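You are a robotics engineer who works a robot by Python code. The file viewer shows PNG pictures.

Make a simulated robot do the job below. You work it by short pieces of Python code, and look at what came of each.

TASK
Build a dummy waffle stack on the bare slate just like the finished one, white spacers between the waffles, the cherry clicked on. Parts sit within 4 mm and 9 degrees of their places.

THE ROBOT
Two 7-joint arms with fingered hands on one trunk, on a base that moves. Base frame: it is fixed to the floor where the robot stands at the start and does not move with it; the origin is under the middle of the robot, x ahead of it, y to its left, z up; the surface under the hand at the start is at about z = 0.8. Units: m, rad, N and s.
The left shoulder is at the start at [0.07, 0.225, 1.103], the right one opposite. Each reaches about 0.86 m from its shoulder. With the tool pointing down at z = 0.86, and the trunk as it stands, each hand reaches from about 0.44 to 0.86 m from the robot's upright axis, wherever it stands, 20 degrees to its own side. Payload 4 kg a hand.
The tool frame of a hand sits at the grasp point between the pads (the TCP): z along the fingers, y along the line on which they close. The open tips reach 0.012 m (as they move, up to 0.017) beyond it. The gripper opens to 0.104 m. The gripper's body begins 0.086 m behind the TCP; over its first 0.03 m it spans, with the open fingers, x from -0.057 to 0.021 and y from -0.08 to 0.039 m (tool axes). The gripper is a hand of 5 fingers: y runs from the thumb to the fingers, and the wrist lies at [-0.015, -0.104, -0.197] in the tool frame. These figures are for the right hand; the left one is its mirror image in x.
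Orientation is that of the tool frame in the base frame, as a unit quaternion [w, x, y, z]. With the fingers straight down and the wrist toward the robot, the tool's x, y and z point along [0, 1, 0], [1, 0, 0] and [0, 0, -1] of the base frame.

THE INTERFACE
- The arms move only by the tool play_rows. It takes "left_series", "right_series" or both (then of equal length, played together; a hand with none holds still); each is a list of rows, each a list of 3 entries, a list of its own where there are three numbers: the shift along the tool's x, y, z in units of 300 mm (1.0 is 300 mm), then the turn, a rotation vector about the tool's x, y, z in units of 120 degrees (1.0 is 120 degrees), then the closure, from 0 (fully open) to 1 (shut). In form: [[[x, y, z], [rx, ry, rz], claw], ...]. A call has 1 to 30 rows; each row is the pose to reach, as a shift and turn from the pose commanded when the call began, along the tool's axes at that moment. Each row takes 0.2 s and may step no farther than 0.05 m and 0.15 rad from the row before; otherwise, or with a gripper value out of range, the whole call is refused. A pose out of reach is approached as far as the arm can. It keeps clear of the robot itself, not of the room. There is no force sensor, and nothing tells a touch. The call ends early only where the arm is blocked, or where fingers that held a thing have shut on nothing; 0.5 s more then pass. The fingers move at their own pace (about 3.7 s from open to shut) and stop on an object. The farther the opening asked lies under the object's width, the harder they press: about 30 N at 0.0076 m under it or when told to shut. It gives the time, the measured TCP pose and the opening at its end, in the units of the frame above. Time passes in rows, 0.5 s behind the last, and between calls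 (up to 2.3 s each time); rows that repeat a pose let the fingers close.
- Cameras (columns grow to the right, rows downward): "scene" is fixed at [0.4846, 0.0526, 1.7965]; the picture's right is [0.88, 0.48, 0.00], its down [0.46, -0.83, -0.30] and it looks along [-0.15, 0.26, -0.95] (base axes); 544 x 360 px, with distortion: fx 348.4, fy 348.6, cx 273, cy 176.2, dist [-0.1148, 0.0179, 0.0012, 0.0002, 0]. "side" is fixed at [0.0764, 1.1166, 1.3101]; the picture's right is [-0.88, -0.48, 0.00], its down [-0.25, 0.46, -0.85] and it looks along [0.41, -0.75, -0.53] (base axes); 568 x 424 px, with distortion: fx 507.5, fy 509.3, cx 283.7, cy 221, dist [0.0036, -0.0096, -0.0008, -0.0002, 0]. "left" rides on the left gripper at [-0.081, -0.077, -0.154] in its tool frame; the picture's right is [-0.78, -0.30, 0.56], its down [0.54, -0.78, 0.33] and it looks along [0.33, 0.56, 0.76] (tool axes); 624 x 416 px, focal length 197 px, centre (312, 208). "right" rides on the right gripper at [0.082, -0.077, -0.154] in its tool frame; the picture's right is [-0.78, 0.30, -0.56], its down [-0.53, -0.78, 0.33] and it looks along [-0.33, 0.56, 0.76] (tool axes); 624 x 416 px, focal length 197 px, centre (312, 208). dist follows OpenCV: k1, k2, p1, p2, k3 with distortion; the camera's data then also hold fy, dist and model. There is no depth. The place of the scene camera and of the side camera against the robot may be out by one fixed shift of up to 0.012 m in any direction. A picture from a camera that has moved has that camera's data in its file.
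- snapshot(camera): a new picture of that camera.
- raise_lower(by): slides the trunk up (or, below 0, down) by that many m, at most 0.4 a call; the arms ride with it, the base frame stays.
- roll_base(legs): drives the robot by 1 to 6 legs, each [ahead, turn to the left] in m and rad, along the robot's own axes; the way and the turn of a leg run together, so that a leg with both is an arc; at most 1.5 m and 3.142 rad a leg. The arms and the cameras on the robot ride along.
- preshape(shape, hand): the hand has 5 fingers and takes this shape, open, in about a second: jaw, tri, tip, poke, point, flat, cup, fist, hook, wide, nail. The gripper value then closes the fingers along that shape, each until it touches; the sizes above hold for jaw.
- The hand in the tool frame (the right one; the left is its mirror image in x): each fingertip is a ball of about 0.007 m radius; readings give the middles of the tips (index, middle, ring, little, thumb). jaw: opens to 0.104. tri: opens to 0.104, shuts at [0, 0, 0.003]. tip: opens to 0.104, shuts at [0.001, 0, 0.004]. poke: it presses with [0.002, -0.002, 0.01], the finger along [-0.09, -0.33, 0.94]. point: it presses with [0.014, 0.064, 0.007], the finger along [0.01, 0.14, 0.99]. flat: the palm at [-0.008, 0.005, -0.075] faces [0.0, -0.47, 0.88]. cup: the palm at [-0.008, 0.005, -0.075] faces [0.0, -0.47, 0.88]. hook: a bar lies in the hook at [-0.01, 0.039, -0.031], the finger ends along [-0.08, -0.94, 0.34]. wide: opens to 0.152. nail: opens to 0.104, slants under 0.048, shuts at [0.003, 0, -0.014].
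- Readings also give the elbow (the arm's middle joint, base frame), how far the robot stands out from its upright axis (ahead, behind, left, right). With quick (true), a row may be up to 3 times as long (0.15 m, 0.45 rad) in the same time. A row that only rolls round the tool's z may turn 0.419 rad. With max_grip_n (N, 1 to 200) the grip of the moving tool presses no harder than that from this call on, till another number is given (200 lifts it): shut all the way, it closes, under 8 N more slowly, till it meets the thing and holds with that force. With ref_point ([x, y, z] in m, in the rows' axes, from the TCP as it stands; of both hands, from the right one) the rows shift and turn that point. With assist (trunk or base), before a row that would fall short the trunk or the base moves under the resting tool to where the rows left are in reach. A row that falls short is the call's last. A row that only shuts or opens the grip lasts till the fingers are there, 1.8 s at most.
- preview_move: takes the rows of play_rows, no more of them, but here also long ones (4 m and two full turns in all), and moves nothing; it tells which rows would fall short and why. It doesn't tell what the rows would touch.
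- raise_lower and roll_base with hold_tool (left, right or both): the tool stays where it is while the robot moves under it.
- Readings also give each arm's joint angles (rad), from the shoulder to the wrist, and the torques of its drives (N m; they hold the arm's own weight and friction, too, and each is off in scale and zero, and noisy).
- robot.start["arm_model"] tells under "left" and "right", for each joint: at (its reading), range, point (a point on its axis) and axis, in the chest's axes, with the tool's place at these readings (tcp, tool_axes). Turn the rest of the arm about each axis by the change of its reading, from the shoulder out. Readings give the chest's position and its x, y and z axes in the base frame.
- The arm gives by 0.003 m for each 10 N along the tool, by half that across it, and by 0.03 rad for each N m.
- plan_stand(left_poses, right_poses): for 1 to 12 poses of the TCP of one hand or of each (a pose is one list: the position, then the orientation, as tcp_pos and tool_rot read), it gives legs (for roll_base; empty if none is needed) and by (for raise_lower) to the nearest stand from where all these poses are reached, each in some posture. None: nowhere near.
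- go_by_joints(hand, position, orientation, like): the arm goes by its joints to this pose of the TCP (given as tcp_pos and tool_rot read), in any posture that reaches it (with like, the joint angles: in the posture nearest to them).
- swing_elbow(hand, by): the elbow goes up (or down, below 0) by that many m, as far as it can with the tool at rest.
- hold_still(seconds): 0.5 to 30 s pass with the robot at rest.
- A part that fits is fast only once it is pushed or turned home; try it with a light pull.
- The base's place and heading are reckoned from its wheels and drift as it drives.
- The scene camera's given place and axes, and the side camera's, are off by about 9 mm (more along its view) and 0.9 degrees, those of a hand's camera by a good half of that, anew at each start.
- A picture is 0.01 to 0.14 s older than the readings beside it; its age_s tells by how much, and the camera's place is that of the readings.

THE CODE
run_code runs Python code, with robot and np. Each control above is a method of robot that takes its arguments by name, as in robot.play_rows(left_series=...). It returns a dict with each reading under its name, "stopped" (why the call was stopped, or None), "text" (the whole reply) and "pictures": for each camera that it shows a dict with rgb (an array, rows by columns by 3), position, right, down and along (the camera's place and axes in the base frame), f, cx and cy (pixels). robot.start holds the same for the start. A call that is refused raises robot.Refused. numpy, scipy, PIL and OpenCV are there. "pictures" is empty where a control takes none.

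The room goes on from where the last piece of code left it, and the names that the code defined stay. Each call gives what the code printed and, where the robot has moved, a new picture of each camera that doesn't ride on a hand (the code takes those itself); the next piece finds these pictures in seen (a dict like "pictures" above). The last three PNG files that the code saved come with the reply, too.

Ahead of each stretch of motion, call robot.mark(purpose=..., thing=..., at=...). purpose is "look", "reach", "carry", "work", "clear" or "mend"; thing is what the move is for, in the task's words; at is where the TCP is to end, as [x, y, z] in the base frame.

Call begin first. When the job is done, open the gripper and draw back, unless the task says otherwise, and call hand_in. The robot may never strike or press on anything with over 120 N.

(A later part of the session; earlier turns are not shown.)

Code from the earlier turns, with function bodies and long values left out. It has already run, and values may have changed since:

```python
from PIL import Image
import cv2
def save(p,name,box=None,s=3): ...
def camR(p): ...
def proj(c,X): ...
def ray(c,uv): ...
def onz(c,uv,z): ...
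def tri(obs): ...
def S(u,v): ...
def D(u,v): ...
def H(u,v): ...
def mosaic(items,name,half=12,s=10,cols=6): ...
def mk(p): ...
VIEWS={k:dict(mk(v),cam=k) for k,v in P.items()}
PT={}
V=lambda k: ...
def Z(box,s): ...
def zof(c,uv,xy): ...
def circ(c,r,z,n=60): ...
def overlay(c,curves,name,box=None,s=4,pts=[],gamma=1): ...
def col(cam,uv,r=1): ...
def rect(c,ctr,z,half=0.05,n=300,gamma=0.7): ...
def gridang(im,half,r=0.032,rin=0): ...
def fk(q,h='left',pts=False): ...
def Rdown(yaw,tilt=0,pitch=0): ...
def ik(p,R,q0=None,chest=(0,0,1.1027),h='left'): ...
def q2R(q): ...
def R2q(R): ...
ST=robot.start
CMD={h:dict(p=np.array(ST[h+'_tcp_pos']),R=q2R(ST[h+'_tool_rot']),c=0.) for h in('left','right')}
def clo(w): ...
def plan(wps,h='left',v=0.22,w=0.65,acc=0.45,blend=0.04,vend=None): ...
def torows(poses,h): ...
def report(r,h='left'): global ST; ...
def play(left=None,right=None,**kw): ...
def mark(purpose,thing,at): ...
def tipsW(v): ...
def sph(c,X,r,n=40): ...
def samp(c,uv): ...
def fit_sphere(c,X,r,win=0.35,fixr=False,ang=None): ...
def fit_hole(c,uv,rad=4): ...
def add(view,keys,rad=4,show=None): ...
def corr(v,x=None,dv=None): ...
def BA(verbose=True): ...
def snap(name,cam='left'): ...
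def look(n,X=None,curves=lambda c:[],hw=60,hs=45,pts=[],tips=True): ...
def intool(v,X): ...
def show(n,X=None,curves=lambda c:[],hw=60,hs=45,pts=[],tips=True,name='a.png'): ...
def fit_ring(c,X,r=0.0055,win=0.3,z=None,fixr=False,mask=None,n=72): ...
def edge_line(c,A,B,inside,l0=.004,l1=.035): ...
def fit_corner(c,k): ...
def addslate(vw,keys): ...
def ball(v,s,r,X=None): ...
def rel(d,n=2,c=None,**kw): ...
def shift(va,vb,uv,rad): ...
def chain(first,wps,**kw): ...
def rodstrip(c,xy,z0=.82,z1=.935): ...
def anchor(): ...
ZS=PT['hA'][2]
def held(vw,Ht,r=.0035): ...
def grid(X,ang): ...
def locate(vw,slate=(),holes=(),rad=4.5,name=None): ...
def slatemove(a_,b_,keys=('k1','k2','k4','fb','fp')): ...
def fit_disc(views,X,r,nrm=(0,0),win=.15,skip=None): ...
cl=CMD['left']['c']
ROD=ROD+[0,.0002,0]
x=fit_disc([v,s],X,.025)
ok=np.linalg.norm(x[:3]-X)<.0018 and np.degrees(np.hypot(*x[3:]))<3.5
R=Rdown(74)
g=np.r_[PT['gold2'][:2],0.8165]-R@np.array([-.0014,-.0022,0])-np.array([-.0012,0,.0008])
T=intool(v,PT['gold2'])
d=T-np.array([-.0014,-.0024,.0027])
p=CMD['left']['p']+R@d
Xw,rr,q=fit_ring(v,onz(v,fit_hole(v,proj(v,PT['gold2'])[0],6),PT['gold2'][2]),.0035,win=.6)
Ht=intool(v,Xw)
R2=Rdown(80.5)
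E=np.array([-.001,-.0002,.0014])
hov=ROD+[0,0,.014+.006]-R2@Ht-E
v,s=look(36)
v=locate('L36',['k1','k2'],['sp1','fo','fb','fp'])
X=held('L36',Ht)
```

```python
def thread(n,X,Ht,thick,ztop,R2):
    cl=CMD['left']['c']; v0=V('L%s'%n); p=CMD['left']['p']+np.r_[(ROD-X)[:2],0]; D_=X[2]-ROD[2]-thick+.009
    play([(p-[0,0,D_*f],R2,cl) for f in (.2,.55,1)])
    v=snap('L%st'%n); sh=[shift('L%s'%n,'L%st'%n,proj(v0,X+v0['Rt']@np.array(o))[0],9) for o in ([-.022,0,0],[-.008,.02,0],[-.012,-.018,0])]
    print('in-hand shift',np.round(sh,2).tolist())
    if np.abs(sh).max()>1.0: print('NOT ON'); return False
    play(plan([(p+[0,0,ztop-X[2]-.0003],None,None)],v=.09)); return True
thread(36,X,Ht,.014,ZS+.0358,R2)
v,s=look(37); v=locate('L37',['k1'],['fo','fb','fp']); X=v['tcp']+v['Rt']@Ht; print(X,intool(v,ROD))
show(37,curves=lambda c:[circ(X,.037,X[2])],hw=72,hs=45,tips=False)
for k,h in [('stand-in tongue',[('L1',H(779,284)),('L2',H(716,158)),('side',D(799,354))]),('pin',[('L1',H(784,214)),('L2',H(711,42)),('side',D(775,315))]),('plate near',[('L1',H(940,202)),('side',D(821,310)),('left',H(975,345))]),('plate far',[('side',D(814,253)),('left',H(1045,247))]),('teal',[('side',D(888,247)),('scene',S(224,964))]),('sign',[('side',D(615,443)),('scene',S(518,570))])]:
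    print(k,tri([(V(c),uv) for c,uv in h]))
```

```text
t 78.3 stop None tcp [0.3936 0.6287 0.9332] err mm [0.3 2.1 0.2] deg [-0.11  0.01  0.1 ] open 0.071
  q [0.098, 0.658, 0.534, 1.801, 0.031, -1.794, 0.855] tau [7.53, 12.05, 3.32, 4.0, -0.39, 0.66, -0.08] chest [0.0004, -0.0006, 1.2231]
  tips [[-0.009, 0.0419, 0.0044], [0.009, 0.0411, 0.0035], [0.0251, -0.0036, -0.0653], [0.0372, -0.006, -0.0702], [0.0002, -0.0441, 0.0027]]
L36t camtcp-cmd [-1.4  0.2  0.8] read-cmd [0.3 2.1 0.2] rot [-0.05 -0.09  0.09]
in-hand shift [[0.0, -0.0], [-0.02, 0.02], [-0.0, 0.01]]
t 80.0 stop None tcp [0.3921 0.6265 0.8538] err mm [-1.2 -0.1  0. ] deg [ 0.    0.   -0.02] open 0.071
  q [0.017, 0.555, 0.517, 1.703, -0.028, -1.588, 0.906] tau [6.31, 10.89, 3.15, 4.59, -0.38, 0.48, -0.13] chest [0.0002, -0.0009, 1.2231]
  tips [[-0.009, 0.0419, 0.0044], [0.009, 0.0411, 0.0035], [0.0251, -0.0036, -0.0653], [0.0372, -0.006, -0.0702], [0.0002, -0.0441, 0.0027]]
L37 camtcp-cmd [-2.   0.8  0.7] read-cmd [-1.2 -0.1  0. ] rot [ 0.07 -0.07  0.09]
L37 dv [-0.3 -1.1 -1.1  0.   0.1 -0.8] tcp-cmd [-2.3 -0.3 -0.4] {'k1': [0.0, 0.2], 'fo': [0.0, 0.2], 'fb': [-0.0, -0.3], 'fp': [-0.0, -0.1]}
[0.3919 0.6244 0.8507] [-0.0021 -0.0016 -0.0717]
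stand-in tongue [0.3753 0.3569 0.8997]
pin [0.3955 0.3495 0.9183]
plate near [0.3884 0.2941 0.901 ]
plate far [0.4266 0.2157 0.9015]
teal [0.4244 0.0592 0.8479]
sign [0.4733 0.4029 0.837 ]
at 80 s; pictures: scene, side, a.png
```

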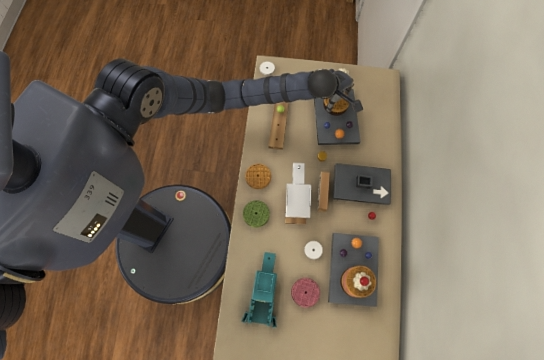

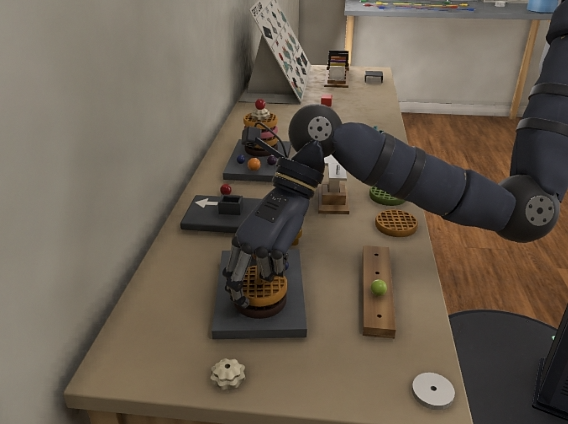

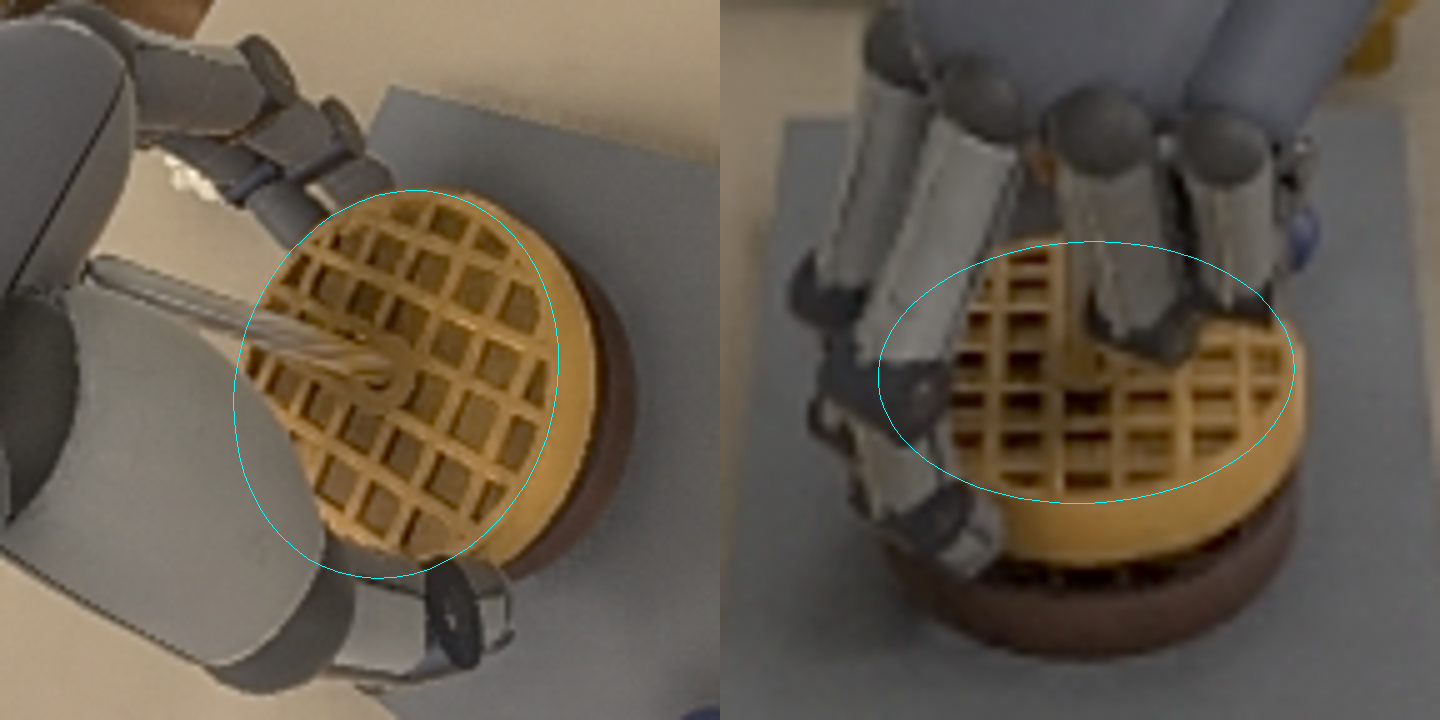

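```python
p=CMD['left']['p']
mark('clear','golden waffle',p)
play([(p,R2,clo(.086))])
R=Rdown(62,pitch=-.7); g=np.r_[PT['sp1'][:2],0.8145]-R@np.array([-.0014,-.0015,0])-np.array([-.0015,0,.001])
mark('reach','white spacer',g)
play(plan([(p+[0,0,.07],None,None),(p+[-.085,.014,.07],None,clo(.08)),(g+[0,0,.065],R,clo(.065)),(g,None,None)],blend=[.035,.04,.035]))
v,s=look(38,curves=lambda c:[circ(PT['sp1'],.025,PT['sp1'][2])],hw=60,hs=60)
v=locate('L38',['k3'],['sp1','cream','fb']); print(v['tcp'],intool(v,PT['sp1']))
overlay(v,[],'b.png',s=2,pts=list(PT.values()),gamma=.8)
```

```text
t 81.5 stop None tcp [0.3921 0.6265 0.8538] err mm [-1.2 -0.1  0. ] deg [-0.11  0.01 -0.02] open 0.0847
  q [0.017, 0.557, 0.517, 1.703, -0.028, -1.588, 0.906] tau [7.25, 11.33, 3.12, 4.52, -0.4, 0.51, -0.12] chest [0.0003, -0.0007, 1.2231]
  tips [[-0.0089, 0.0492, 0.0034], [0.009, 0.0499, 0.0043], [0.026, -0.006, -0.0573], [0.0375, -0.0076, -0.0631], [-0.0005, -0.0515, 0.003]]
t 84.3 stop None tcp [0.1305 0.6519 0.8148] err mm [0.1 0.2 1.3] deg [-0.06  0.19 -0.13] open 0.0659
  q [-0.574, 0.202, 1.208, 1.916, 0.545, -1.168, 0.127] tau [-2.52, 7.15, 3.88, 4.1, 0.07, 0.88, -0.15] chest [0.0001, -0.0008, 1.2237]
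  tips [[-0.0093, 0.0399, 0.0045], [0.0095, 0.0406, 0.0037], [0.025, -0.0077, -0.0554], [0.0357, -0.0085, -0.062], [0.0004, -0.0402, 0.0025]]
L38 camtcp-cmd [-0.5  0.9  0.9] read-cmd [0.1 0.2 1.3] rot [-0.02  0.16 -0.1 ]
L38 dv [ 1.3  1.3 -2.3 -0.4  2.6  1.6] tcp-cmd [ 0.8  2.2 -1.4] {'k3': [2.2, -2.1], 'sp1': [-0.5, 1.5], 'cream': [1.8, 0.2], 'fb': [-0.2, -0.1]}
[0.1312 0.6539 0.8121] [-0.0005 -0.0046  0.0069]
at 84 s; pictures: scene, side, a.png, b.png
```

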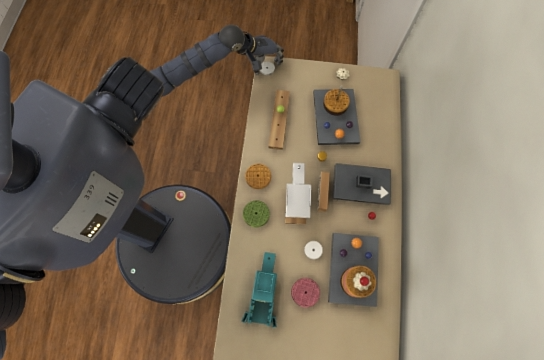

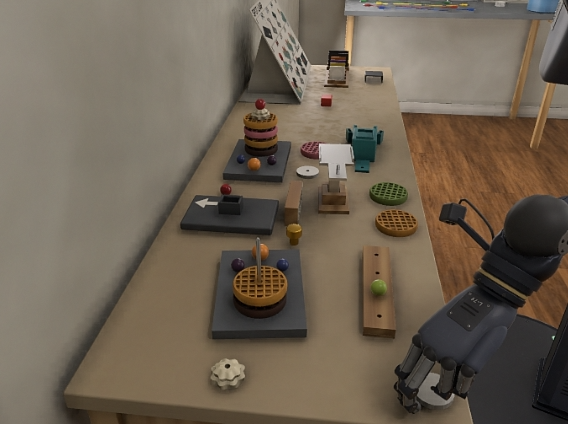

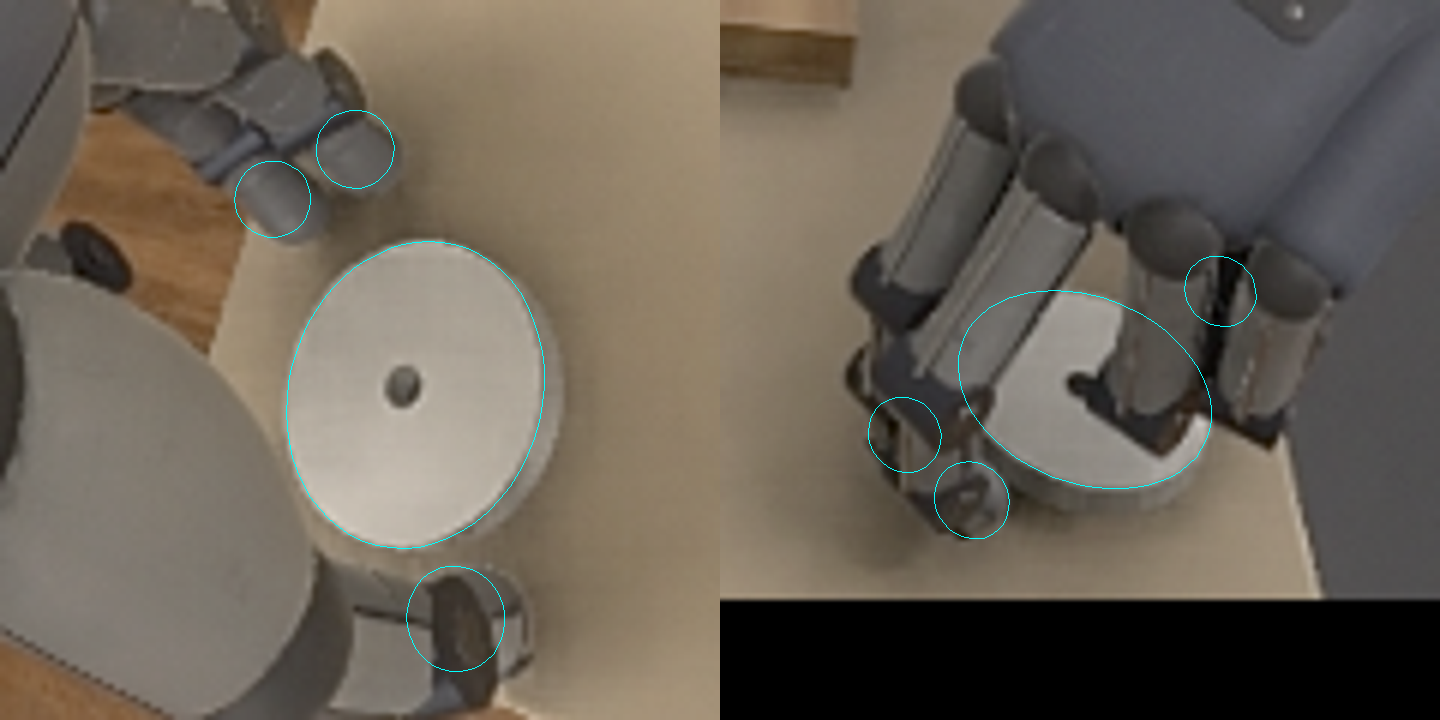

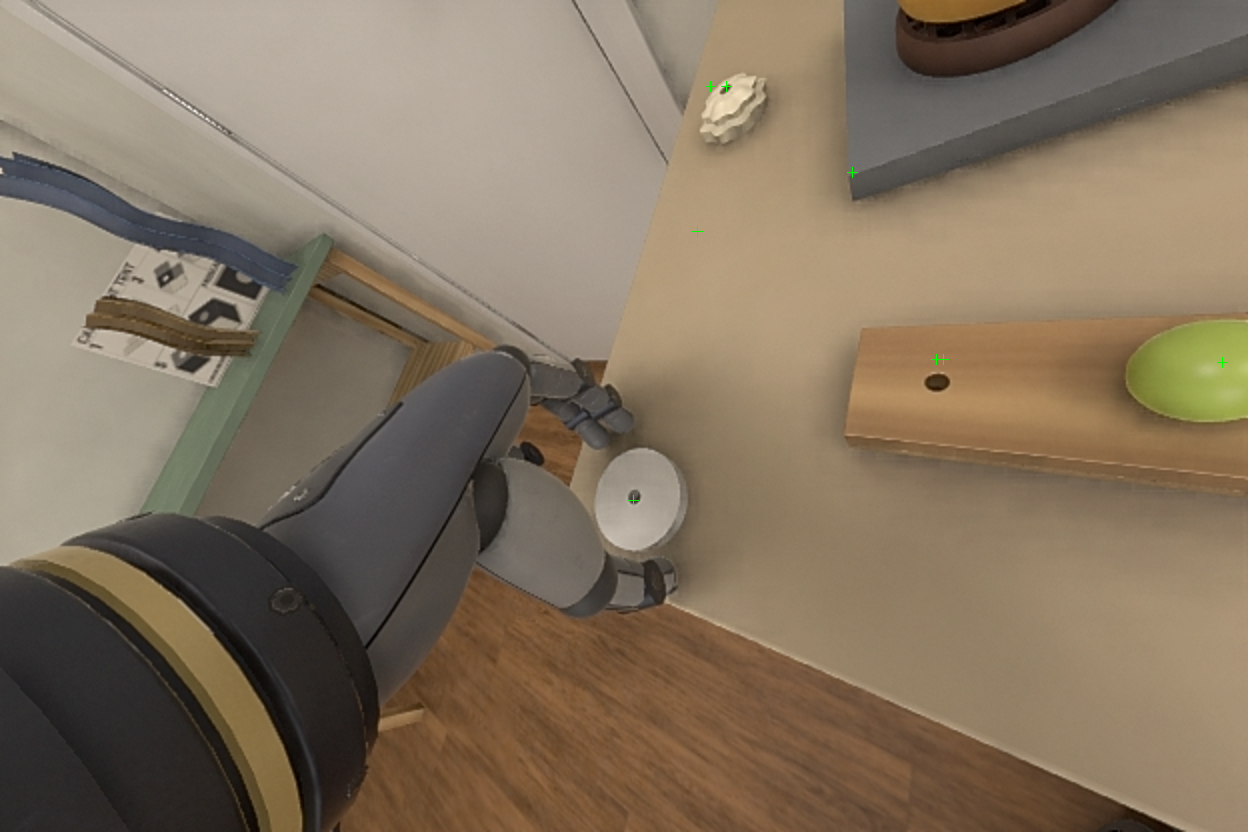

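```python
VIEWS['L38']['dv']=np.zeros(6); v=locate('L38',['k3'],['sp1','cream']); T=intool(v,PT['sp1']); print(v['tcp'],T)
d=T-np.array([-.0015,-.0015,.0069-.0018]); assert np.linalg.norm(d)<.007
p=CMD['left']['p']+R@d
mark('reach','white spacer',p)
play([(p+[0,0,.002],R,clo(.061)),(p,R,clo(.057)),(p,R,clo(.044))],max_grip_n=4)
mark('carry','white spacer',np.r_[ROD[:2],.866])
cl=CMD['left']['c']; play([(p+[0,0,z],R,cl) for z in (.005,.013)])
v,s=look(39); v=locate('L39',['k3'],['cream'])
Ht=np.array([-.0014,-.0018,.0075]); X=v['tcp']+v['Rt']@Ht; x=fit_disc([v,s],X,.025); print(intool(v,x[:3]))
show(39,curves=lambda c:[circ(X,.025,X[2]),circ(X,.0035,X[2])],hw=45,hs=45,tips=False)
```

```text
L38 dv [ 0.6 -1.   0.2 -1.1  1.2 -0.7] tcp-cmd [ 0.1 -0.1  1.1] {'k3': [-0.0, -0.5], 'sp1': [-0.3, 0.0], 'cream': [0.8, 2.2]}
[0.1305 0.6516 0.8146] [ 0.     -0.0022  0.0094]
t 85.8 stop None tcp [0.1275 0.6524 0.8131] err mm [-1.2  0.6  3.8] deg [-0.2   0.11 -0.13] open 0.0477
  q [-0.578, 0.199, 1.208, 1.908, 0.548, -1.161, 0.122] tau [-3.21, 6.89, 3.76, 3.5, 0.12, 0.64, -0.19] chest [-0.0006, -0.0013, 1.2231]
  tips [[-0.0093, 0.0304, 0.0042], [0.009, 0.0305, 0.0048], [0.0251, -0.0068, -0.0617], [0.0375, -0.0067, -0.0674], [0.0, -0.0301, 0.0034]]
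t 86.7 stop None tcp [0.1282 0.6522 0.8222] err mm [-0.5  0.4 -0.1] deg [-0.01 -0.06 -0.02] open 0.0439
  q [-0.586, 0.208, 1.222, 1.932, 0.559, -1.187, 0.133] tau [-3.42, 7.74, 4.59, 4.85, 0.21, 0.76, -0.09] chest [-0.0004, -0.0005, 1.2228]
  tips [[-0.0096, 0.0291, 0.0041], [0.0091, 0.0276, 0.0034], [0.0251, -0.0068, -0.0617], [0.0375, -0.0067, -0.0674], [-0.0003, -0.0302, 0.0039]]
L39 camtcp-cmd [-2.5  1.   0.8] read-cmd [-0.5  0.4 -0.1] rot [-0.05  0.17 -0.03]
L39 dv [ 3.8  0.8 -2.9 -0.9  0.7  0.4] tcp-cmd [ 1.3  1.9 -2.1] {'k3': [-0.1, -0.5], 'cream': [0.3, 1.6]}
disc [0.1323 0.6512 0.8133] tilt [-2.9 -0.8] q 0.74 78
[-0.0031 -0.0012  0.0068]
at 87 s; pictures: scene, side, a.png
```

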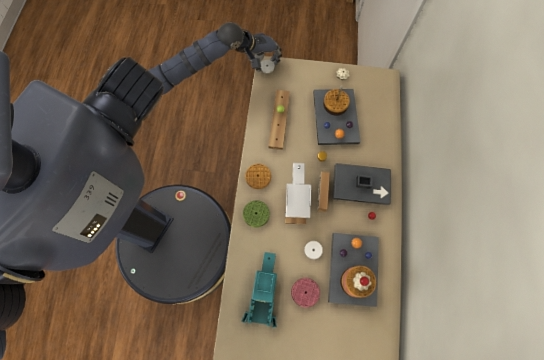

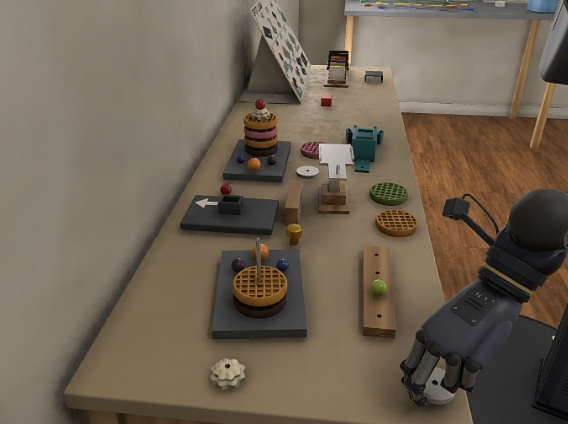

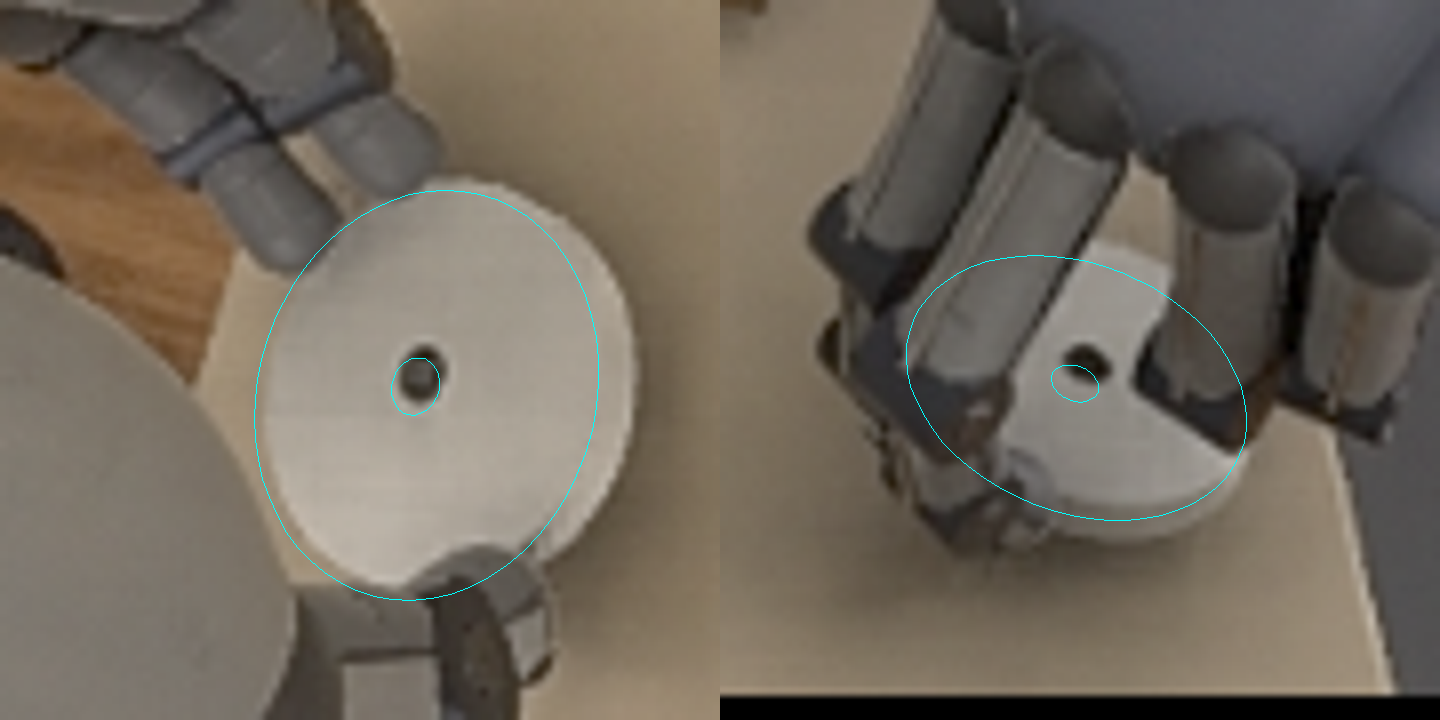

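```python
VIEWS['L39']['dv']=np.zeros(6); v=locate('L39',['k3'],[]); sc=snap('T39','scene')
X=v['tcp']+v['Rt']@Ht
o=[(c,fit_hole(c,proj(c,X)[0],r_)) for c,r_ in ((v,7),(s,6),(sc,3))]; X=tri(o); print(X,intool(v,X),[(proj(c,X)[0]-u).round(2) for c,u in o])
show(39,curves=lambda c:[circ(X,.025,X[2]),circ(X,.025,X[2]-.0078)],hw=45,hs=45,tips=False)
ims=[]
for k in ['L30','L39']:
    a_=VIEWS[k]['rgb'][210:285,290:352].astype(float); ims.append(cv2.resize(np.clip((a_-60)*1.6,0,255).astype(np.uint8),None,fx=10,fy=10,interpolation=cv2.INTER_CUBIC))
Image.fromarray(np.hstack(ims)).save('b.png')
```

```text
L39 dv [ 1.2 -0.8  0.5 -0.  -0.1 -0.1] tcp-cmd [-1.3  0.2  1.3] {'k3': [0.0, -0.0]}
[0.1289 0.65   0.8159] [-0.0023 -0.0012  0.0076] [array([-0.27,  0.58]), array([-0.86, -0.12]), array([-0.1 , -0.04])]
at 87 s; pictures: a.png, b.png
```

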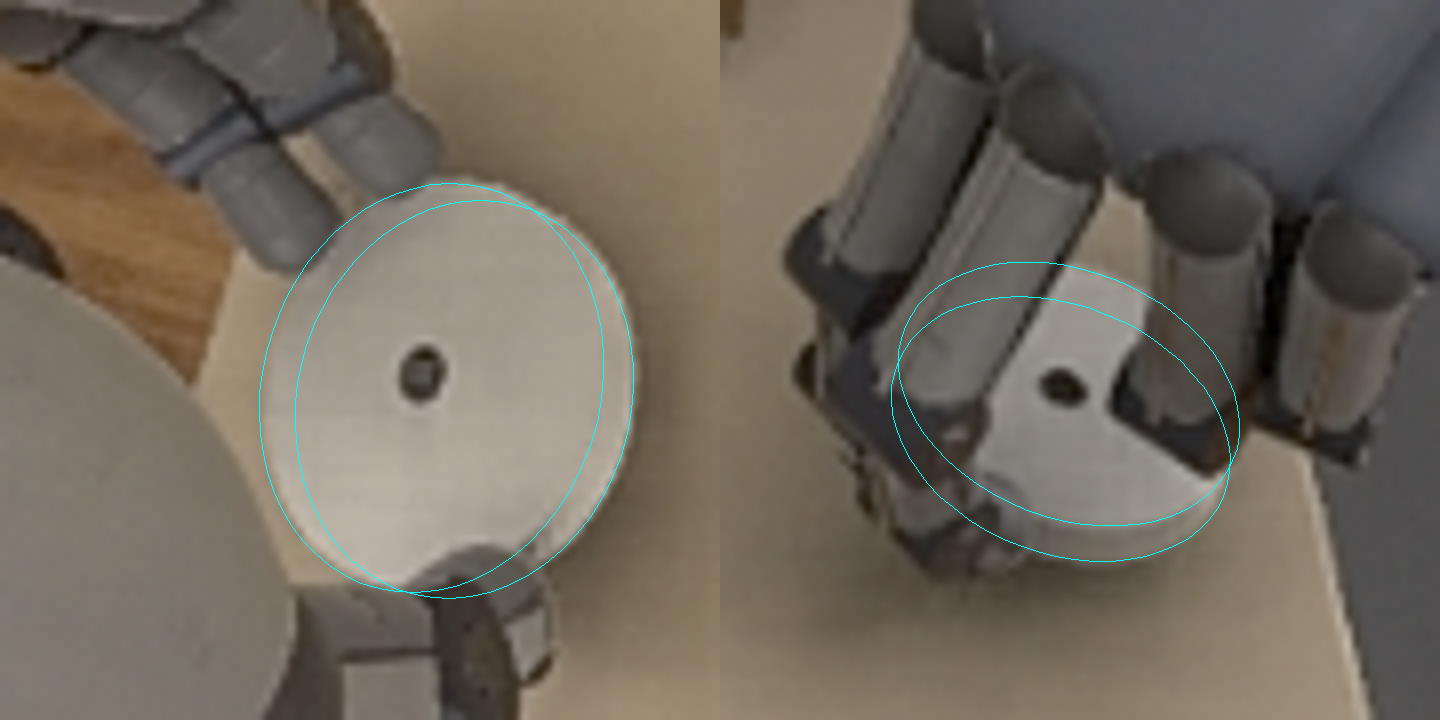

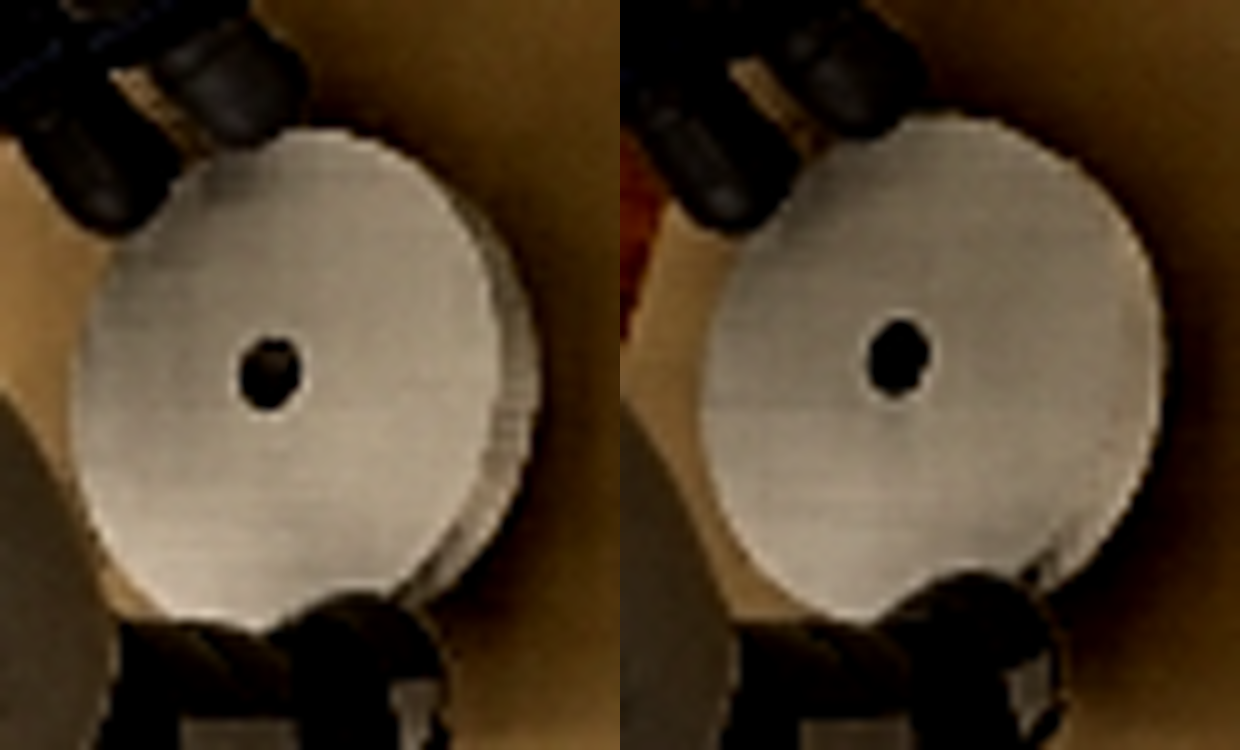

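```python
Ht=np.array([-.0023,-.0008,.008]); E=np.array([-.001,0,.001])
R2=Rdown(66,pitch=-.7); hov=ROD+[0,0,.008+.006]-R2@Ht-E; p=CMD['left']['p']
play(plan([(p+[.03,-.005,.07],None,None),(hov+[-.08,0,.02],None,None),(hov+[0,0,.016],R2,None),(hov,None,None)],blend=[.035,.04,.012],v=.17,acc=.35))
v,s=look(40); v=locate('L40',['k1','k2','k4'],['fo','fb','fp']); X=held('L40',Ht)
x=fit_disc([v,s],X,.025); print(intool(v,x[:3]),(x[:3]-ROD)*1000)
o=[(c,fit_hole(c,proj(c,X)[0],r_)) for c,r_ in ((v,7),(s,3.2))]; X3=tri(o); print((X3-ROD)*1000)
show(40,curves=lambda c:[circ(X,.025,X[2]),circ(X,.0035,X[2]),np.array([ROD,ROD-[0,0,.074]])],hw=60,hs=36,tips=False)
```

```text
t 89.8 stop None tcp [0.3913 0.6282 0.9472] err mm [-0.6  2.4  1.1] deg [ 0.1  -0.11  0.1 ] open 0.0431
  q [-0.065, 0.771, 0.588, 1.859, 0.284, -1.676, 0.764] tau [6.28, 12.31, 4.4, 3.43, -0.35, 0.74, -0.16] chest [-0.0004, -0.0004, 1.2225]
  tips [[-0.0096, 0.0291, 0.0041], [0.0089, 0.0288, 0.0044], [0.0252, -0.0076, -0.0567], [0.0363, -0.0078, -0.0623], [-0.0003, -0.0302, 0.0039]]
L40 camtcp-cmd [-2.   0.1  1.4] read-cmd [-0.6  2.4  1.1] rot [ 0.02 -0.06  0.24]
L40 dv [-0.4  1.  -0.9  0.2  0.2  0.3] tcp-cmd [-2.4  1.1  0.5] {'k1': [-0.2, 0.3], 'k2': [0.2, -0.0], 'k4': [-0.1, 0.1], 'fo': [0.0, 0.1], 'fb': [-0.2, -0.3], 'fp': [0.2, -0.1]}
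hole r 4.31 q 0.58 slip [-0.6 -0.5  0. ] to rod top [-2.   0.6 13.5] tcp-cmd [-2.4  1.1  0.5]
disc [0.3925 0.6243 0.9382] tilt [-0.9  1.9] q 0.49 87
[-0.0038 -0.0013  0.0084] [-0.2453  0.0087 13.1017]
[-0.5934  8.079  13.0971]
at 90 s; pictures: scene, side, a.png
```

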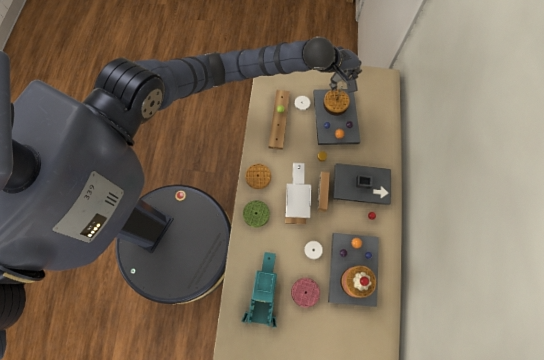

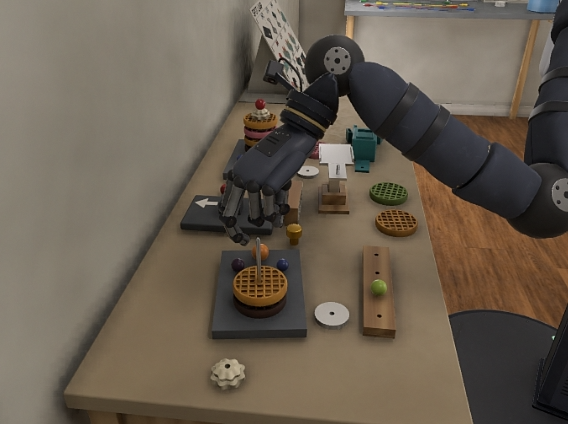

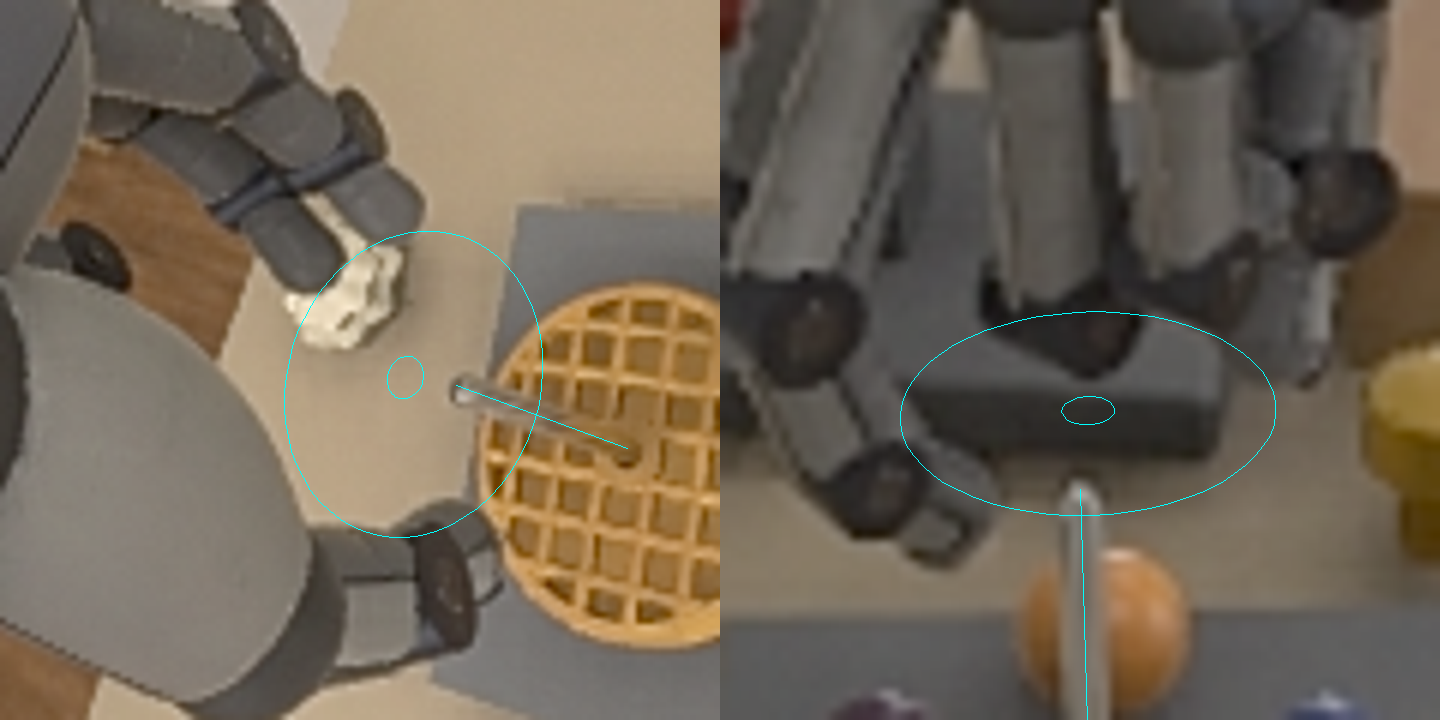

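```python
sc=snap('T40','scene')
o=[(s,fit_hole(s,(331.5,313.5),5)),(sc,fit_hole(sc,(302.3,102.3),3))]; X=tri(o); print(X); X=fit_ring(s,np.r_[X[:2],PT['sp1'][2]],.025,win=.15); print(X); PT['sp1b']=X[0]
slatemove('S18','S40',('k1','k2','k3','k4','fb')); print('rack',shift('S18','S40',np.array([378,287.]),9),shift('S18','S40',np.array([375,255.]),5))
Image.fromarray(rect(sc,(0.29,0.61),0.812,half=0.12,n=720,gamma=0.9)).save('a.png')
for y in (80,90,100):
    q,e,mg=ik(np.r_[PT['sp1b'][:2],.80],Rdown(y),ST['left_joint angles'],chest=(0,0,1.2227)); print(y,q.round(2),round(e,1),round(mg,2))
c=V('S10'); u=proj(c,V('L10')['tcp'])[0]; overlay(c,[],'b.png',(u[0]-50,u[1]-30,u[0]+50,u[1]+25),14,gamma=.55)
```

```text
[0.293  0.5869 0.805 ]
(array([0.2937, 0.5874, 0.8052]), np.float64(0.025019569071159847), 0.9315068493150684)
slate shift px {'k1': [0.12, 0.0], 'k2': [-0.06, -0.16], 'k3': [-0.02, 0.06], 'k4': [0.05, -0.08], 'fb': [0.05, -0.02]} ref [-0.03  0.  ]
rack [-0.0302  0.0649] [-0.0222  0.0071]
80 [-0.25  0.28  0.7   1.94 -0.08 -1.46  0.81] 0.0 0.55
90 [-0.15  0.23  0.71  1.92 -0.23 -1.54  0.89] 0.0 0.47
100 [-0.11  0.24  0.68  1.88 -0.31 -1.63  1.04] 0.0 0.37
at 90 s; pictures: a.png, b.png
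```

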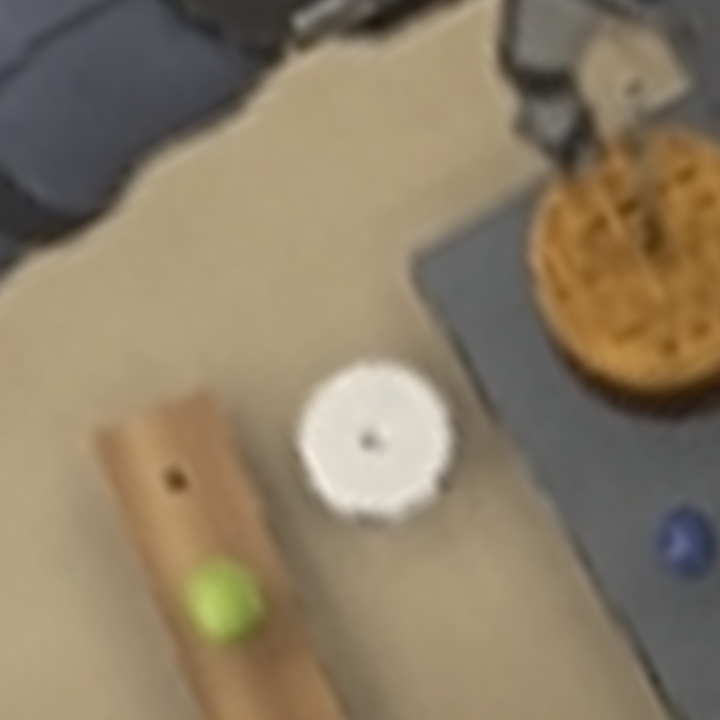

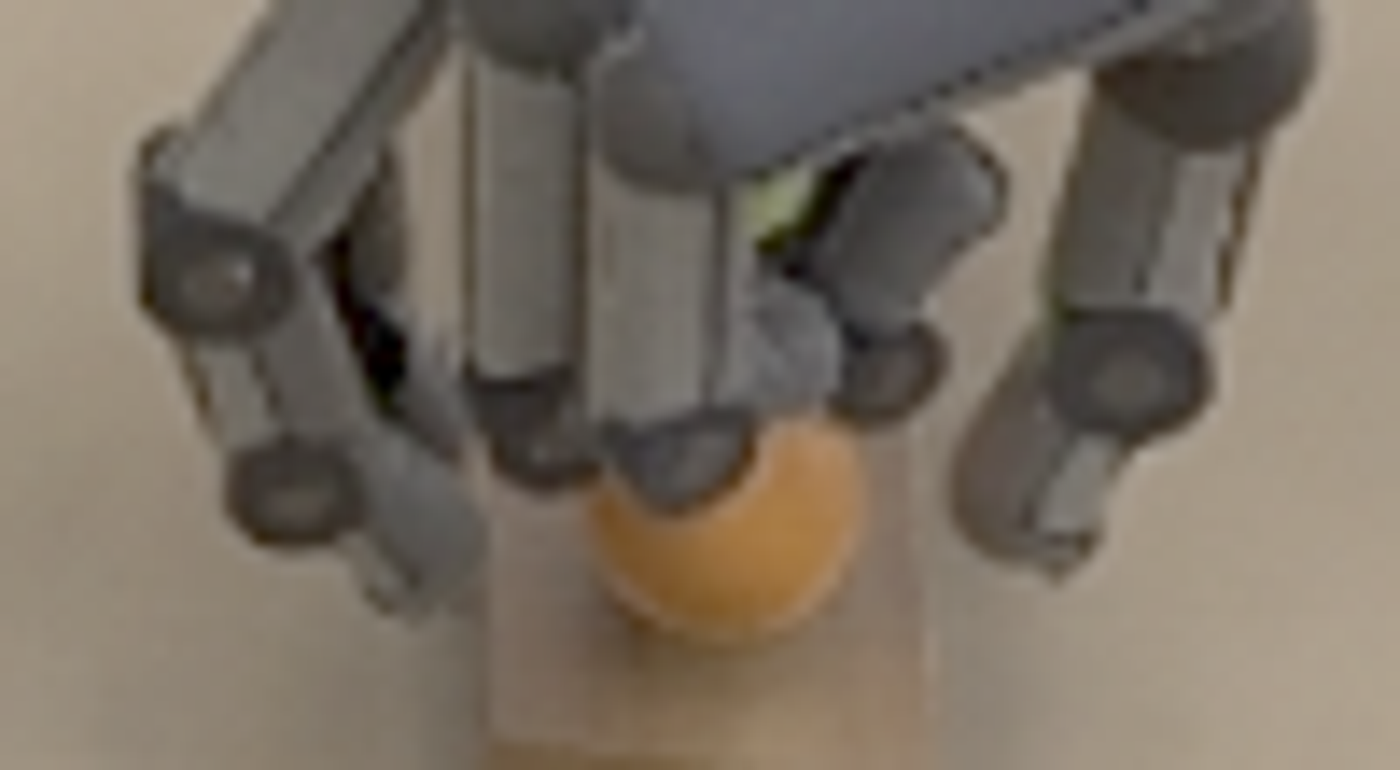

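```python
for k in ['L29','L30','L31','L32','L39']:
    u=np.array([317.,246]); print(k,fit_hole(V(k),u,7),shift('L30',k,np.array([321.,226]),5),shift('L30',k,np.array([326.,276]),6))
p=CMD['left']['p']
R=Rdown(103,pitch=-.3); g=np.r_[PT['sp1b'][:2],0.8145]-R@np.array([-.0014,-.0018,0])-np.array([-.0015,0,.001])
L=plan([(p+[-.05,-.015,.008],Rdown(80),clo(.055)),(g+[0,0,.085],R,clo(.063)),(g,None,None)],blend=[.03,.04])
print(robot.preview_move(left_series=torows(L,'left'))['text'])
mark('mend','white spacer',g)
play(L)
v,s=look(41,curves=lambda c:[circ(PT['sp1b'],.025,PT['sp1'][2])],hw=60,hs=60)
v=locate('L41',[],['sp1b','fb','fp']); print(v['tcp'],intool(v,PT['sp1b']))
overlay(v,[],'b.png',s=2,pts=list(PT.values()),gamma=.8)
```

```text
L29 [316.2757 246.7547] [-0.1551 -0.0598] [-0.0698 -0.2037]
L30 [316.4729 247.016 ] [-0. -0.] [-0.  0.]
L31 [316.075  246.9107] [-0.0037 -0.0163] [ 0.0081 -0.0837]
L32 [316.0565 246.4995] [ 0.2089 -0.0792] [ 0.0098 -0.117 ]
L39 [317.2757 245.315 ] [ 0.1019 -1.3708] [-0.6197 -1.4423]
every row is in reach
left fingertips at the last pose, as now bent (base frame): [[0.295, 0.62, 0.811], [0.278, 0.615, 0.811], [0.27, 0.577, 0.871], [0.259, 0.573, 0.877], [0.3, 0.56, 0.812]]
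t 92.0 stop None tcp [0.292  0.5883 0.8145] err mm [-1.4 -0.5  1. ] deg [-0.08  0.07  0.09] open 0.0617
  q [-0.23, 0.452, 0.543, 1.892, -0.131, -1.756, 1.307] tau [3.47, 8.72, 3.74, 4.24, -0.49, 0.34, -0.15] chest [-0.0005, -0.0005, 1.223]
  tips [[-0.0091, 0.0391, 0.003], [0.0089, 0.0378, 0.004], [0.0252, -0.0076, -0.0567], [0.0363, -0.0078, -0.0623], [0.0004, -0.0393, 0.0027]]
L41 camtcp-cmd [-2.  -0.3  0.8] read-cmd [-1.4 -0.5  1. ] rot [-0.03  0.21  0.06]
L41 dv [-0.7  0.1 -0.1  0.   0.3 -0.9] tcp-cmd [-2.8 -0.1  0.7] {'sp1b': [-0.1, -0.0], 'fb': [-0.1, -0.3], 'fp': [0.1, 0.3]}
[0.2906 0.5887 0.8142] [-0.0027 -0.002   0.009 ]
at 92 s; pictures: scene, side, a.png, b.png
```

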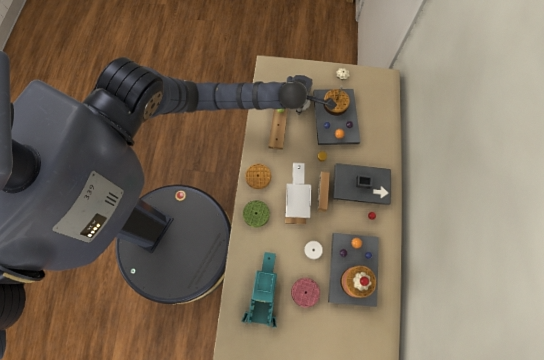

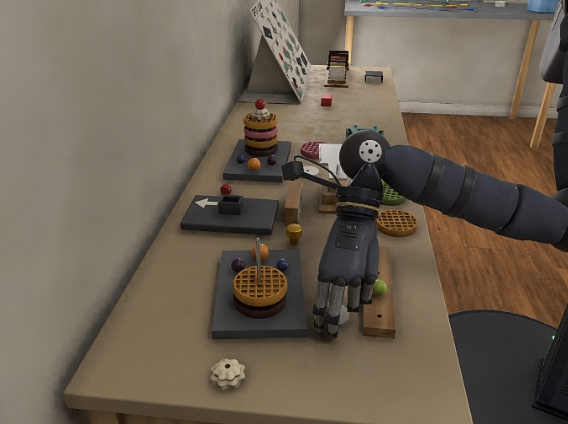

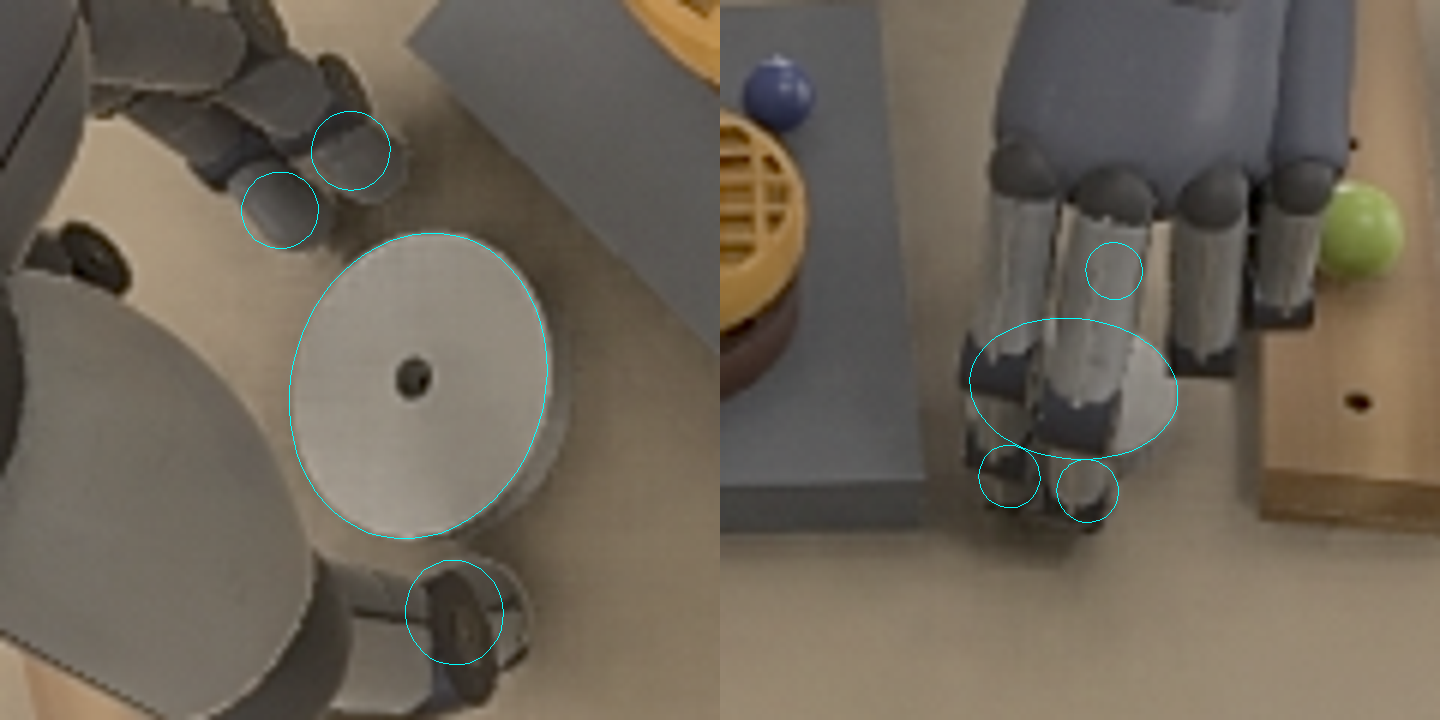

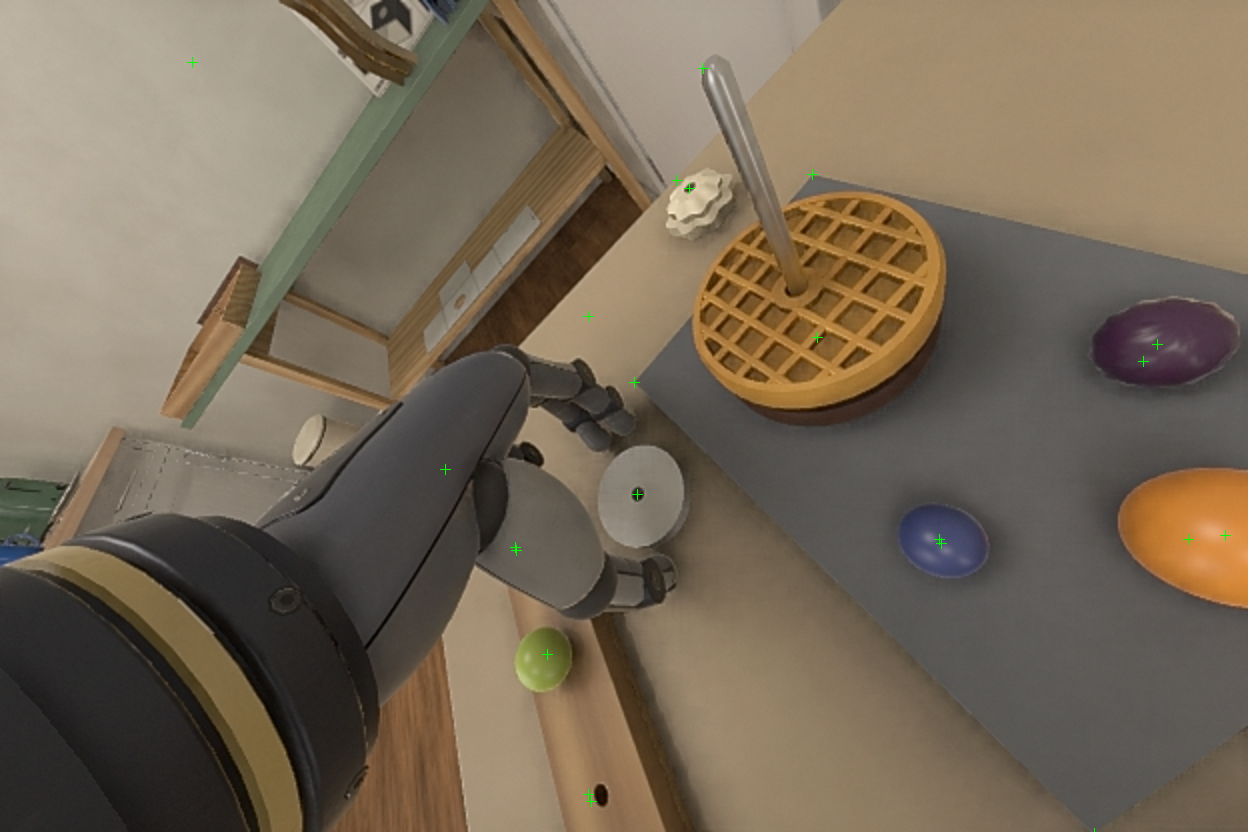

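```python
T=intool(v,PT['sp1b']); d=T-np.array([-.0015,-.0018,.0069-.0009])
p=CMD['left']['p']+R@d
mark('mend','white spacer',p)
play([(p,R,clo(.056)),(p,R,clo(.041))],max_grip_n=4)
v,s=look(42); v=locate('L42',['k3'],['fb','fp']); print(v['tcp'])
X,rr,qq=fit_ring(v,PT['sp1b'],.025,win=.15); print(X,rr,qq,intool(v,X),fit_hole(v,proj(v,X)[0],7))
show(42,curves=lambda c:[circ(X,.025,X[2]),circ(X,.0035,X[2])],hw=45,hs=45,tips=False)
```

```text
t 93.5 stop None tcp [0.2943 0.589  0.8108] err mm [-0.3  0.1  0.3] deg [-0.19  0.06 -0.03] open 0.0448
  q [-0.225, 0.45, 0.538, 1.883, -0.133, -1.749, 1.311] tau [3.54, 8.7, 3.3, 3.8, -0.51, 0.24, -0.19] chest [-0.0004, -0.0006, 1.2229]
  tips [[-0.0087, 0.0277, 0.0039], [0.0088, 0.0289, 0.0028], [0.0241, -0.0065, -0.0586], [0.0357, -0.0074, -0.0651], [-0.0001, -0.0309, 0.0032]]
L42 camtcp-cmd [-1.7 -0.5  1.4] read-cmd [-0.3  0.1  0.3] rot [-0.13  0.1   0.03]
L42 dv [-0.3 -0.1 -0.3 -0.1  0.  -0.6] tcp-cmd [-2.  -0.5  1.2] {'k3': [-0.1, 0.2], 'fb': [-0.2, -0.5], 'fp': [0.2, 0.2]}
[0.2926 0.5884 0.8117]
[0.2937 0.5873 0.8052] 0.024998456993281952 0.7120500782472614 [-0.0009 -0.0013  0.0065] [315.2478 246.4828]
at 93 s; pictures: scene, side, a.png
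```

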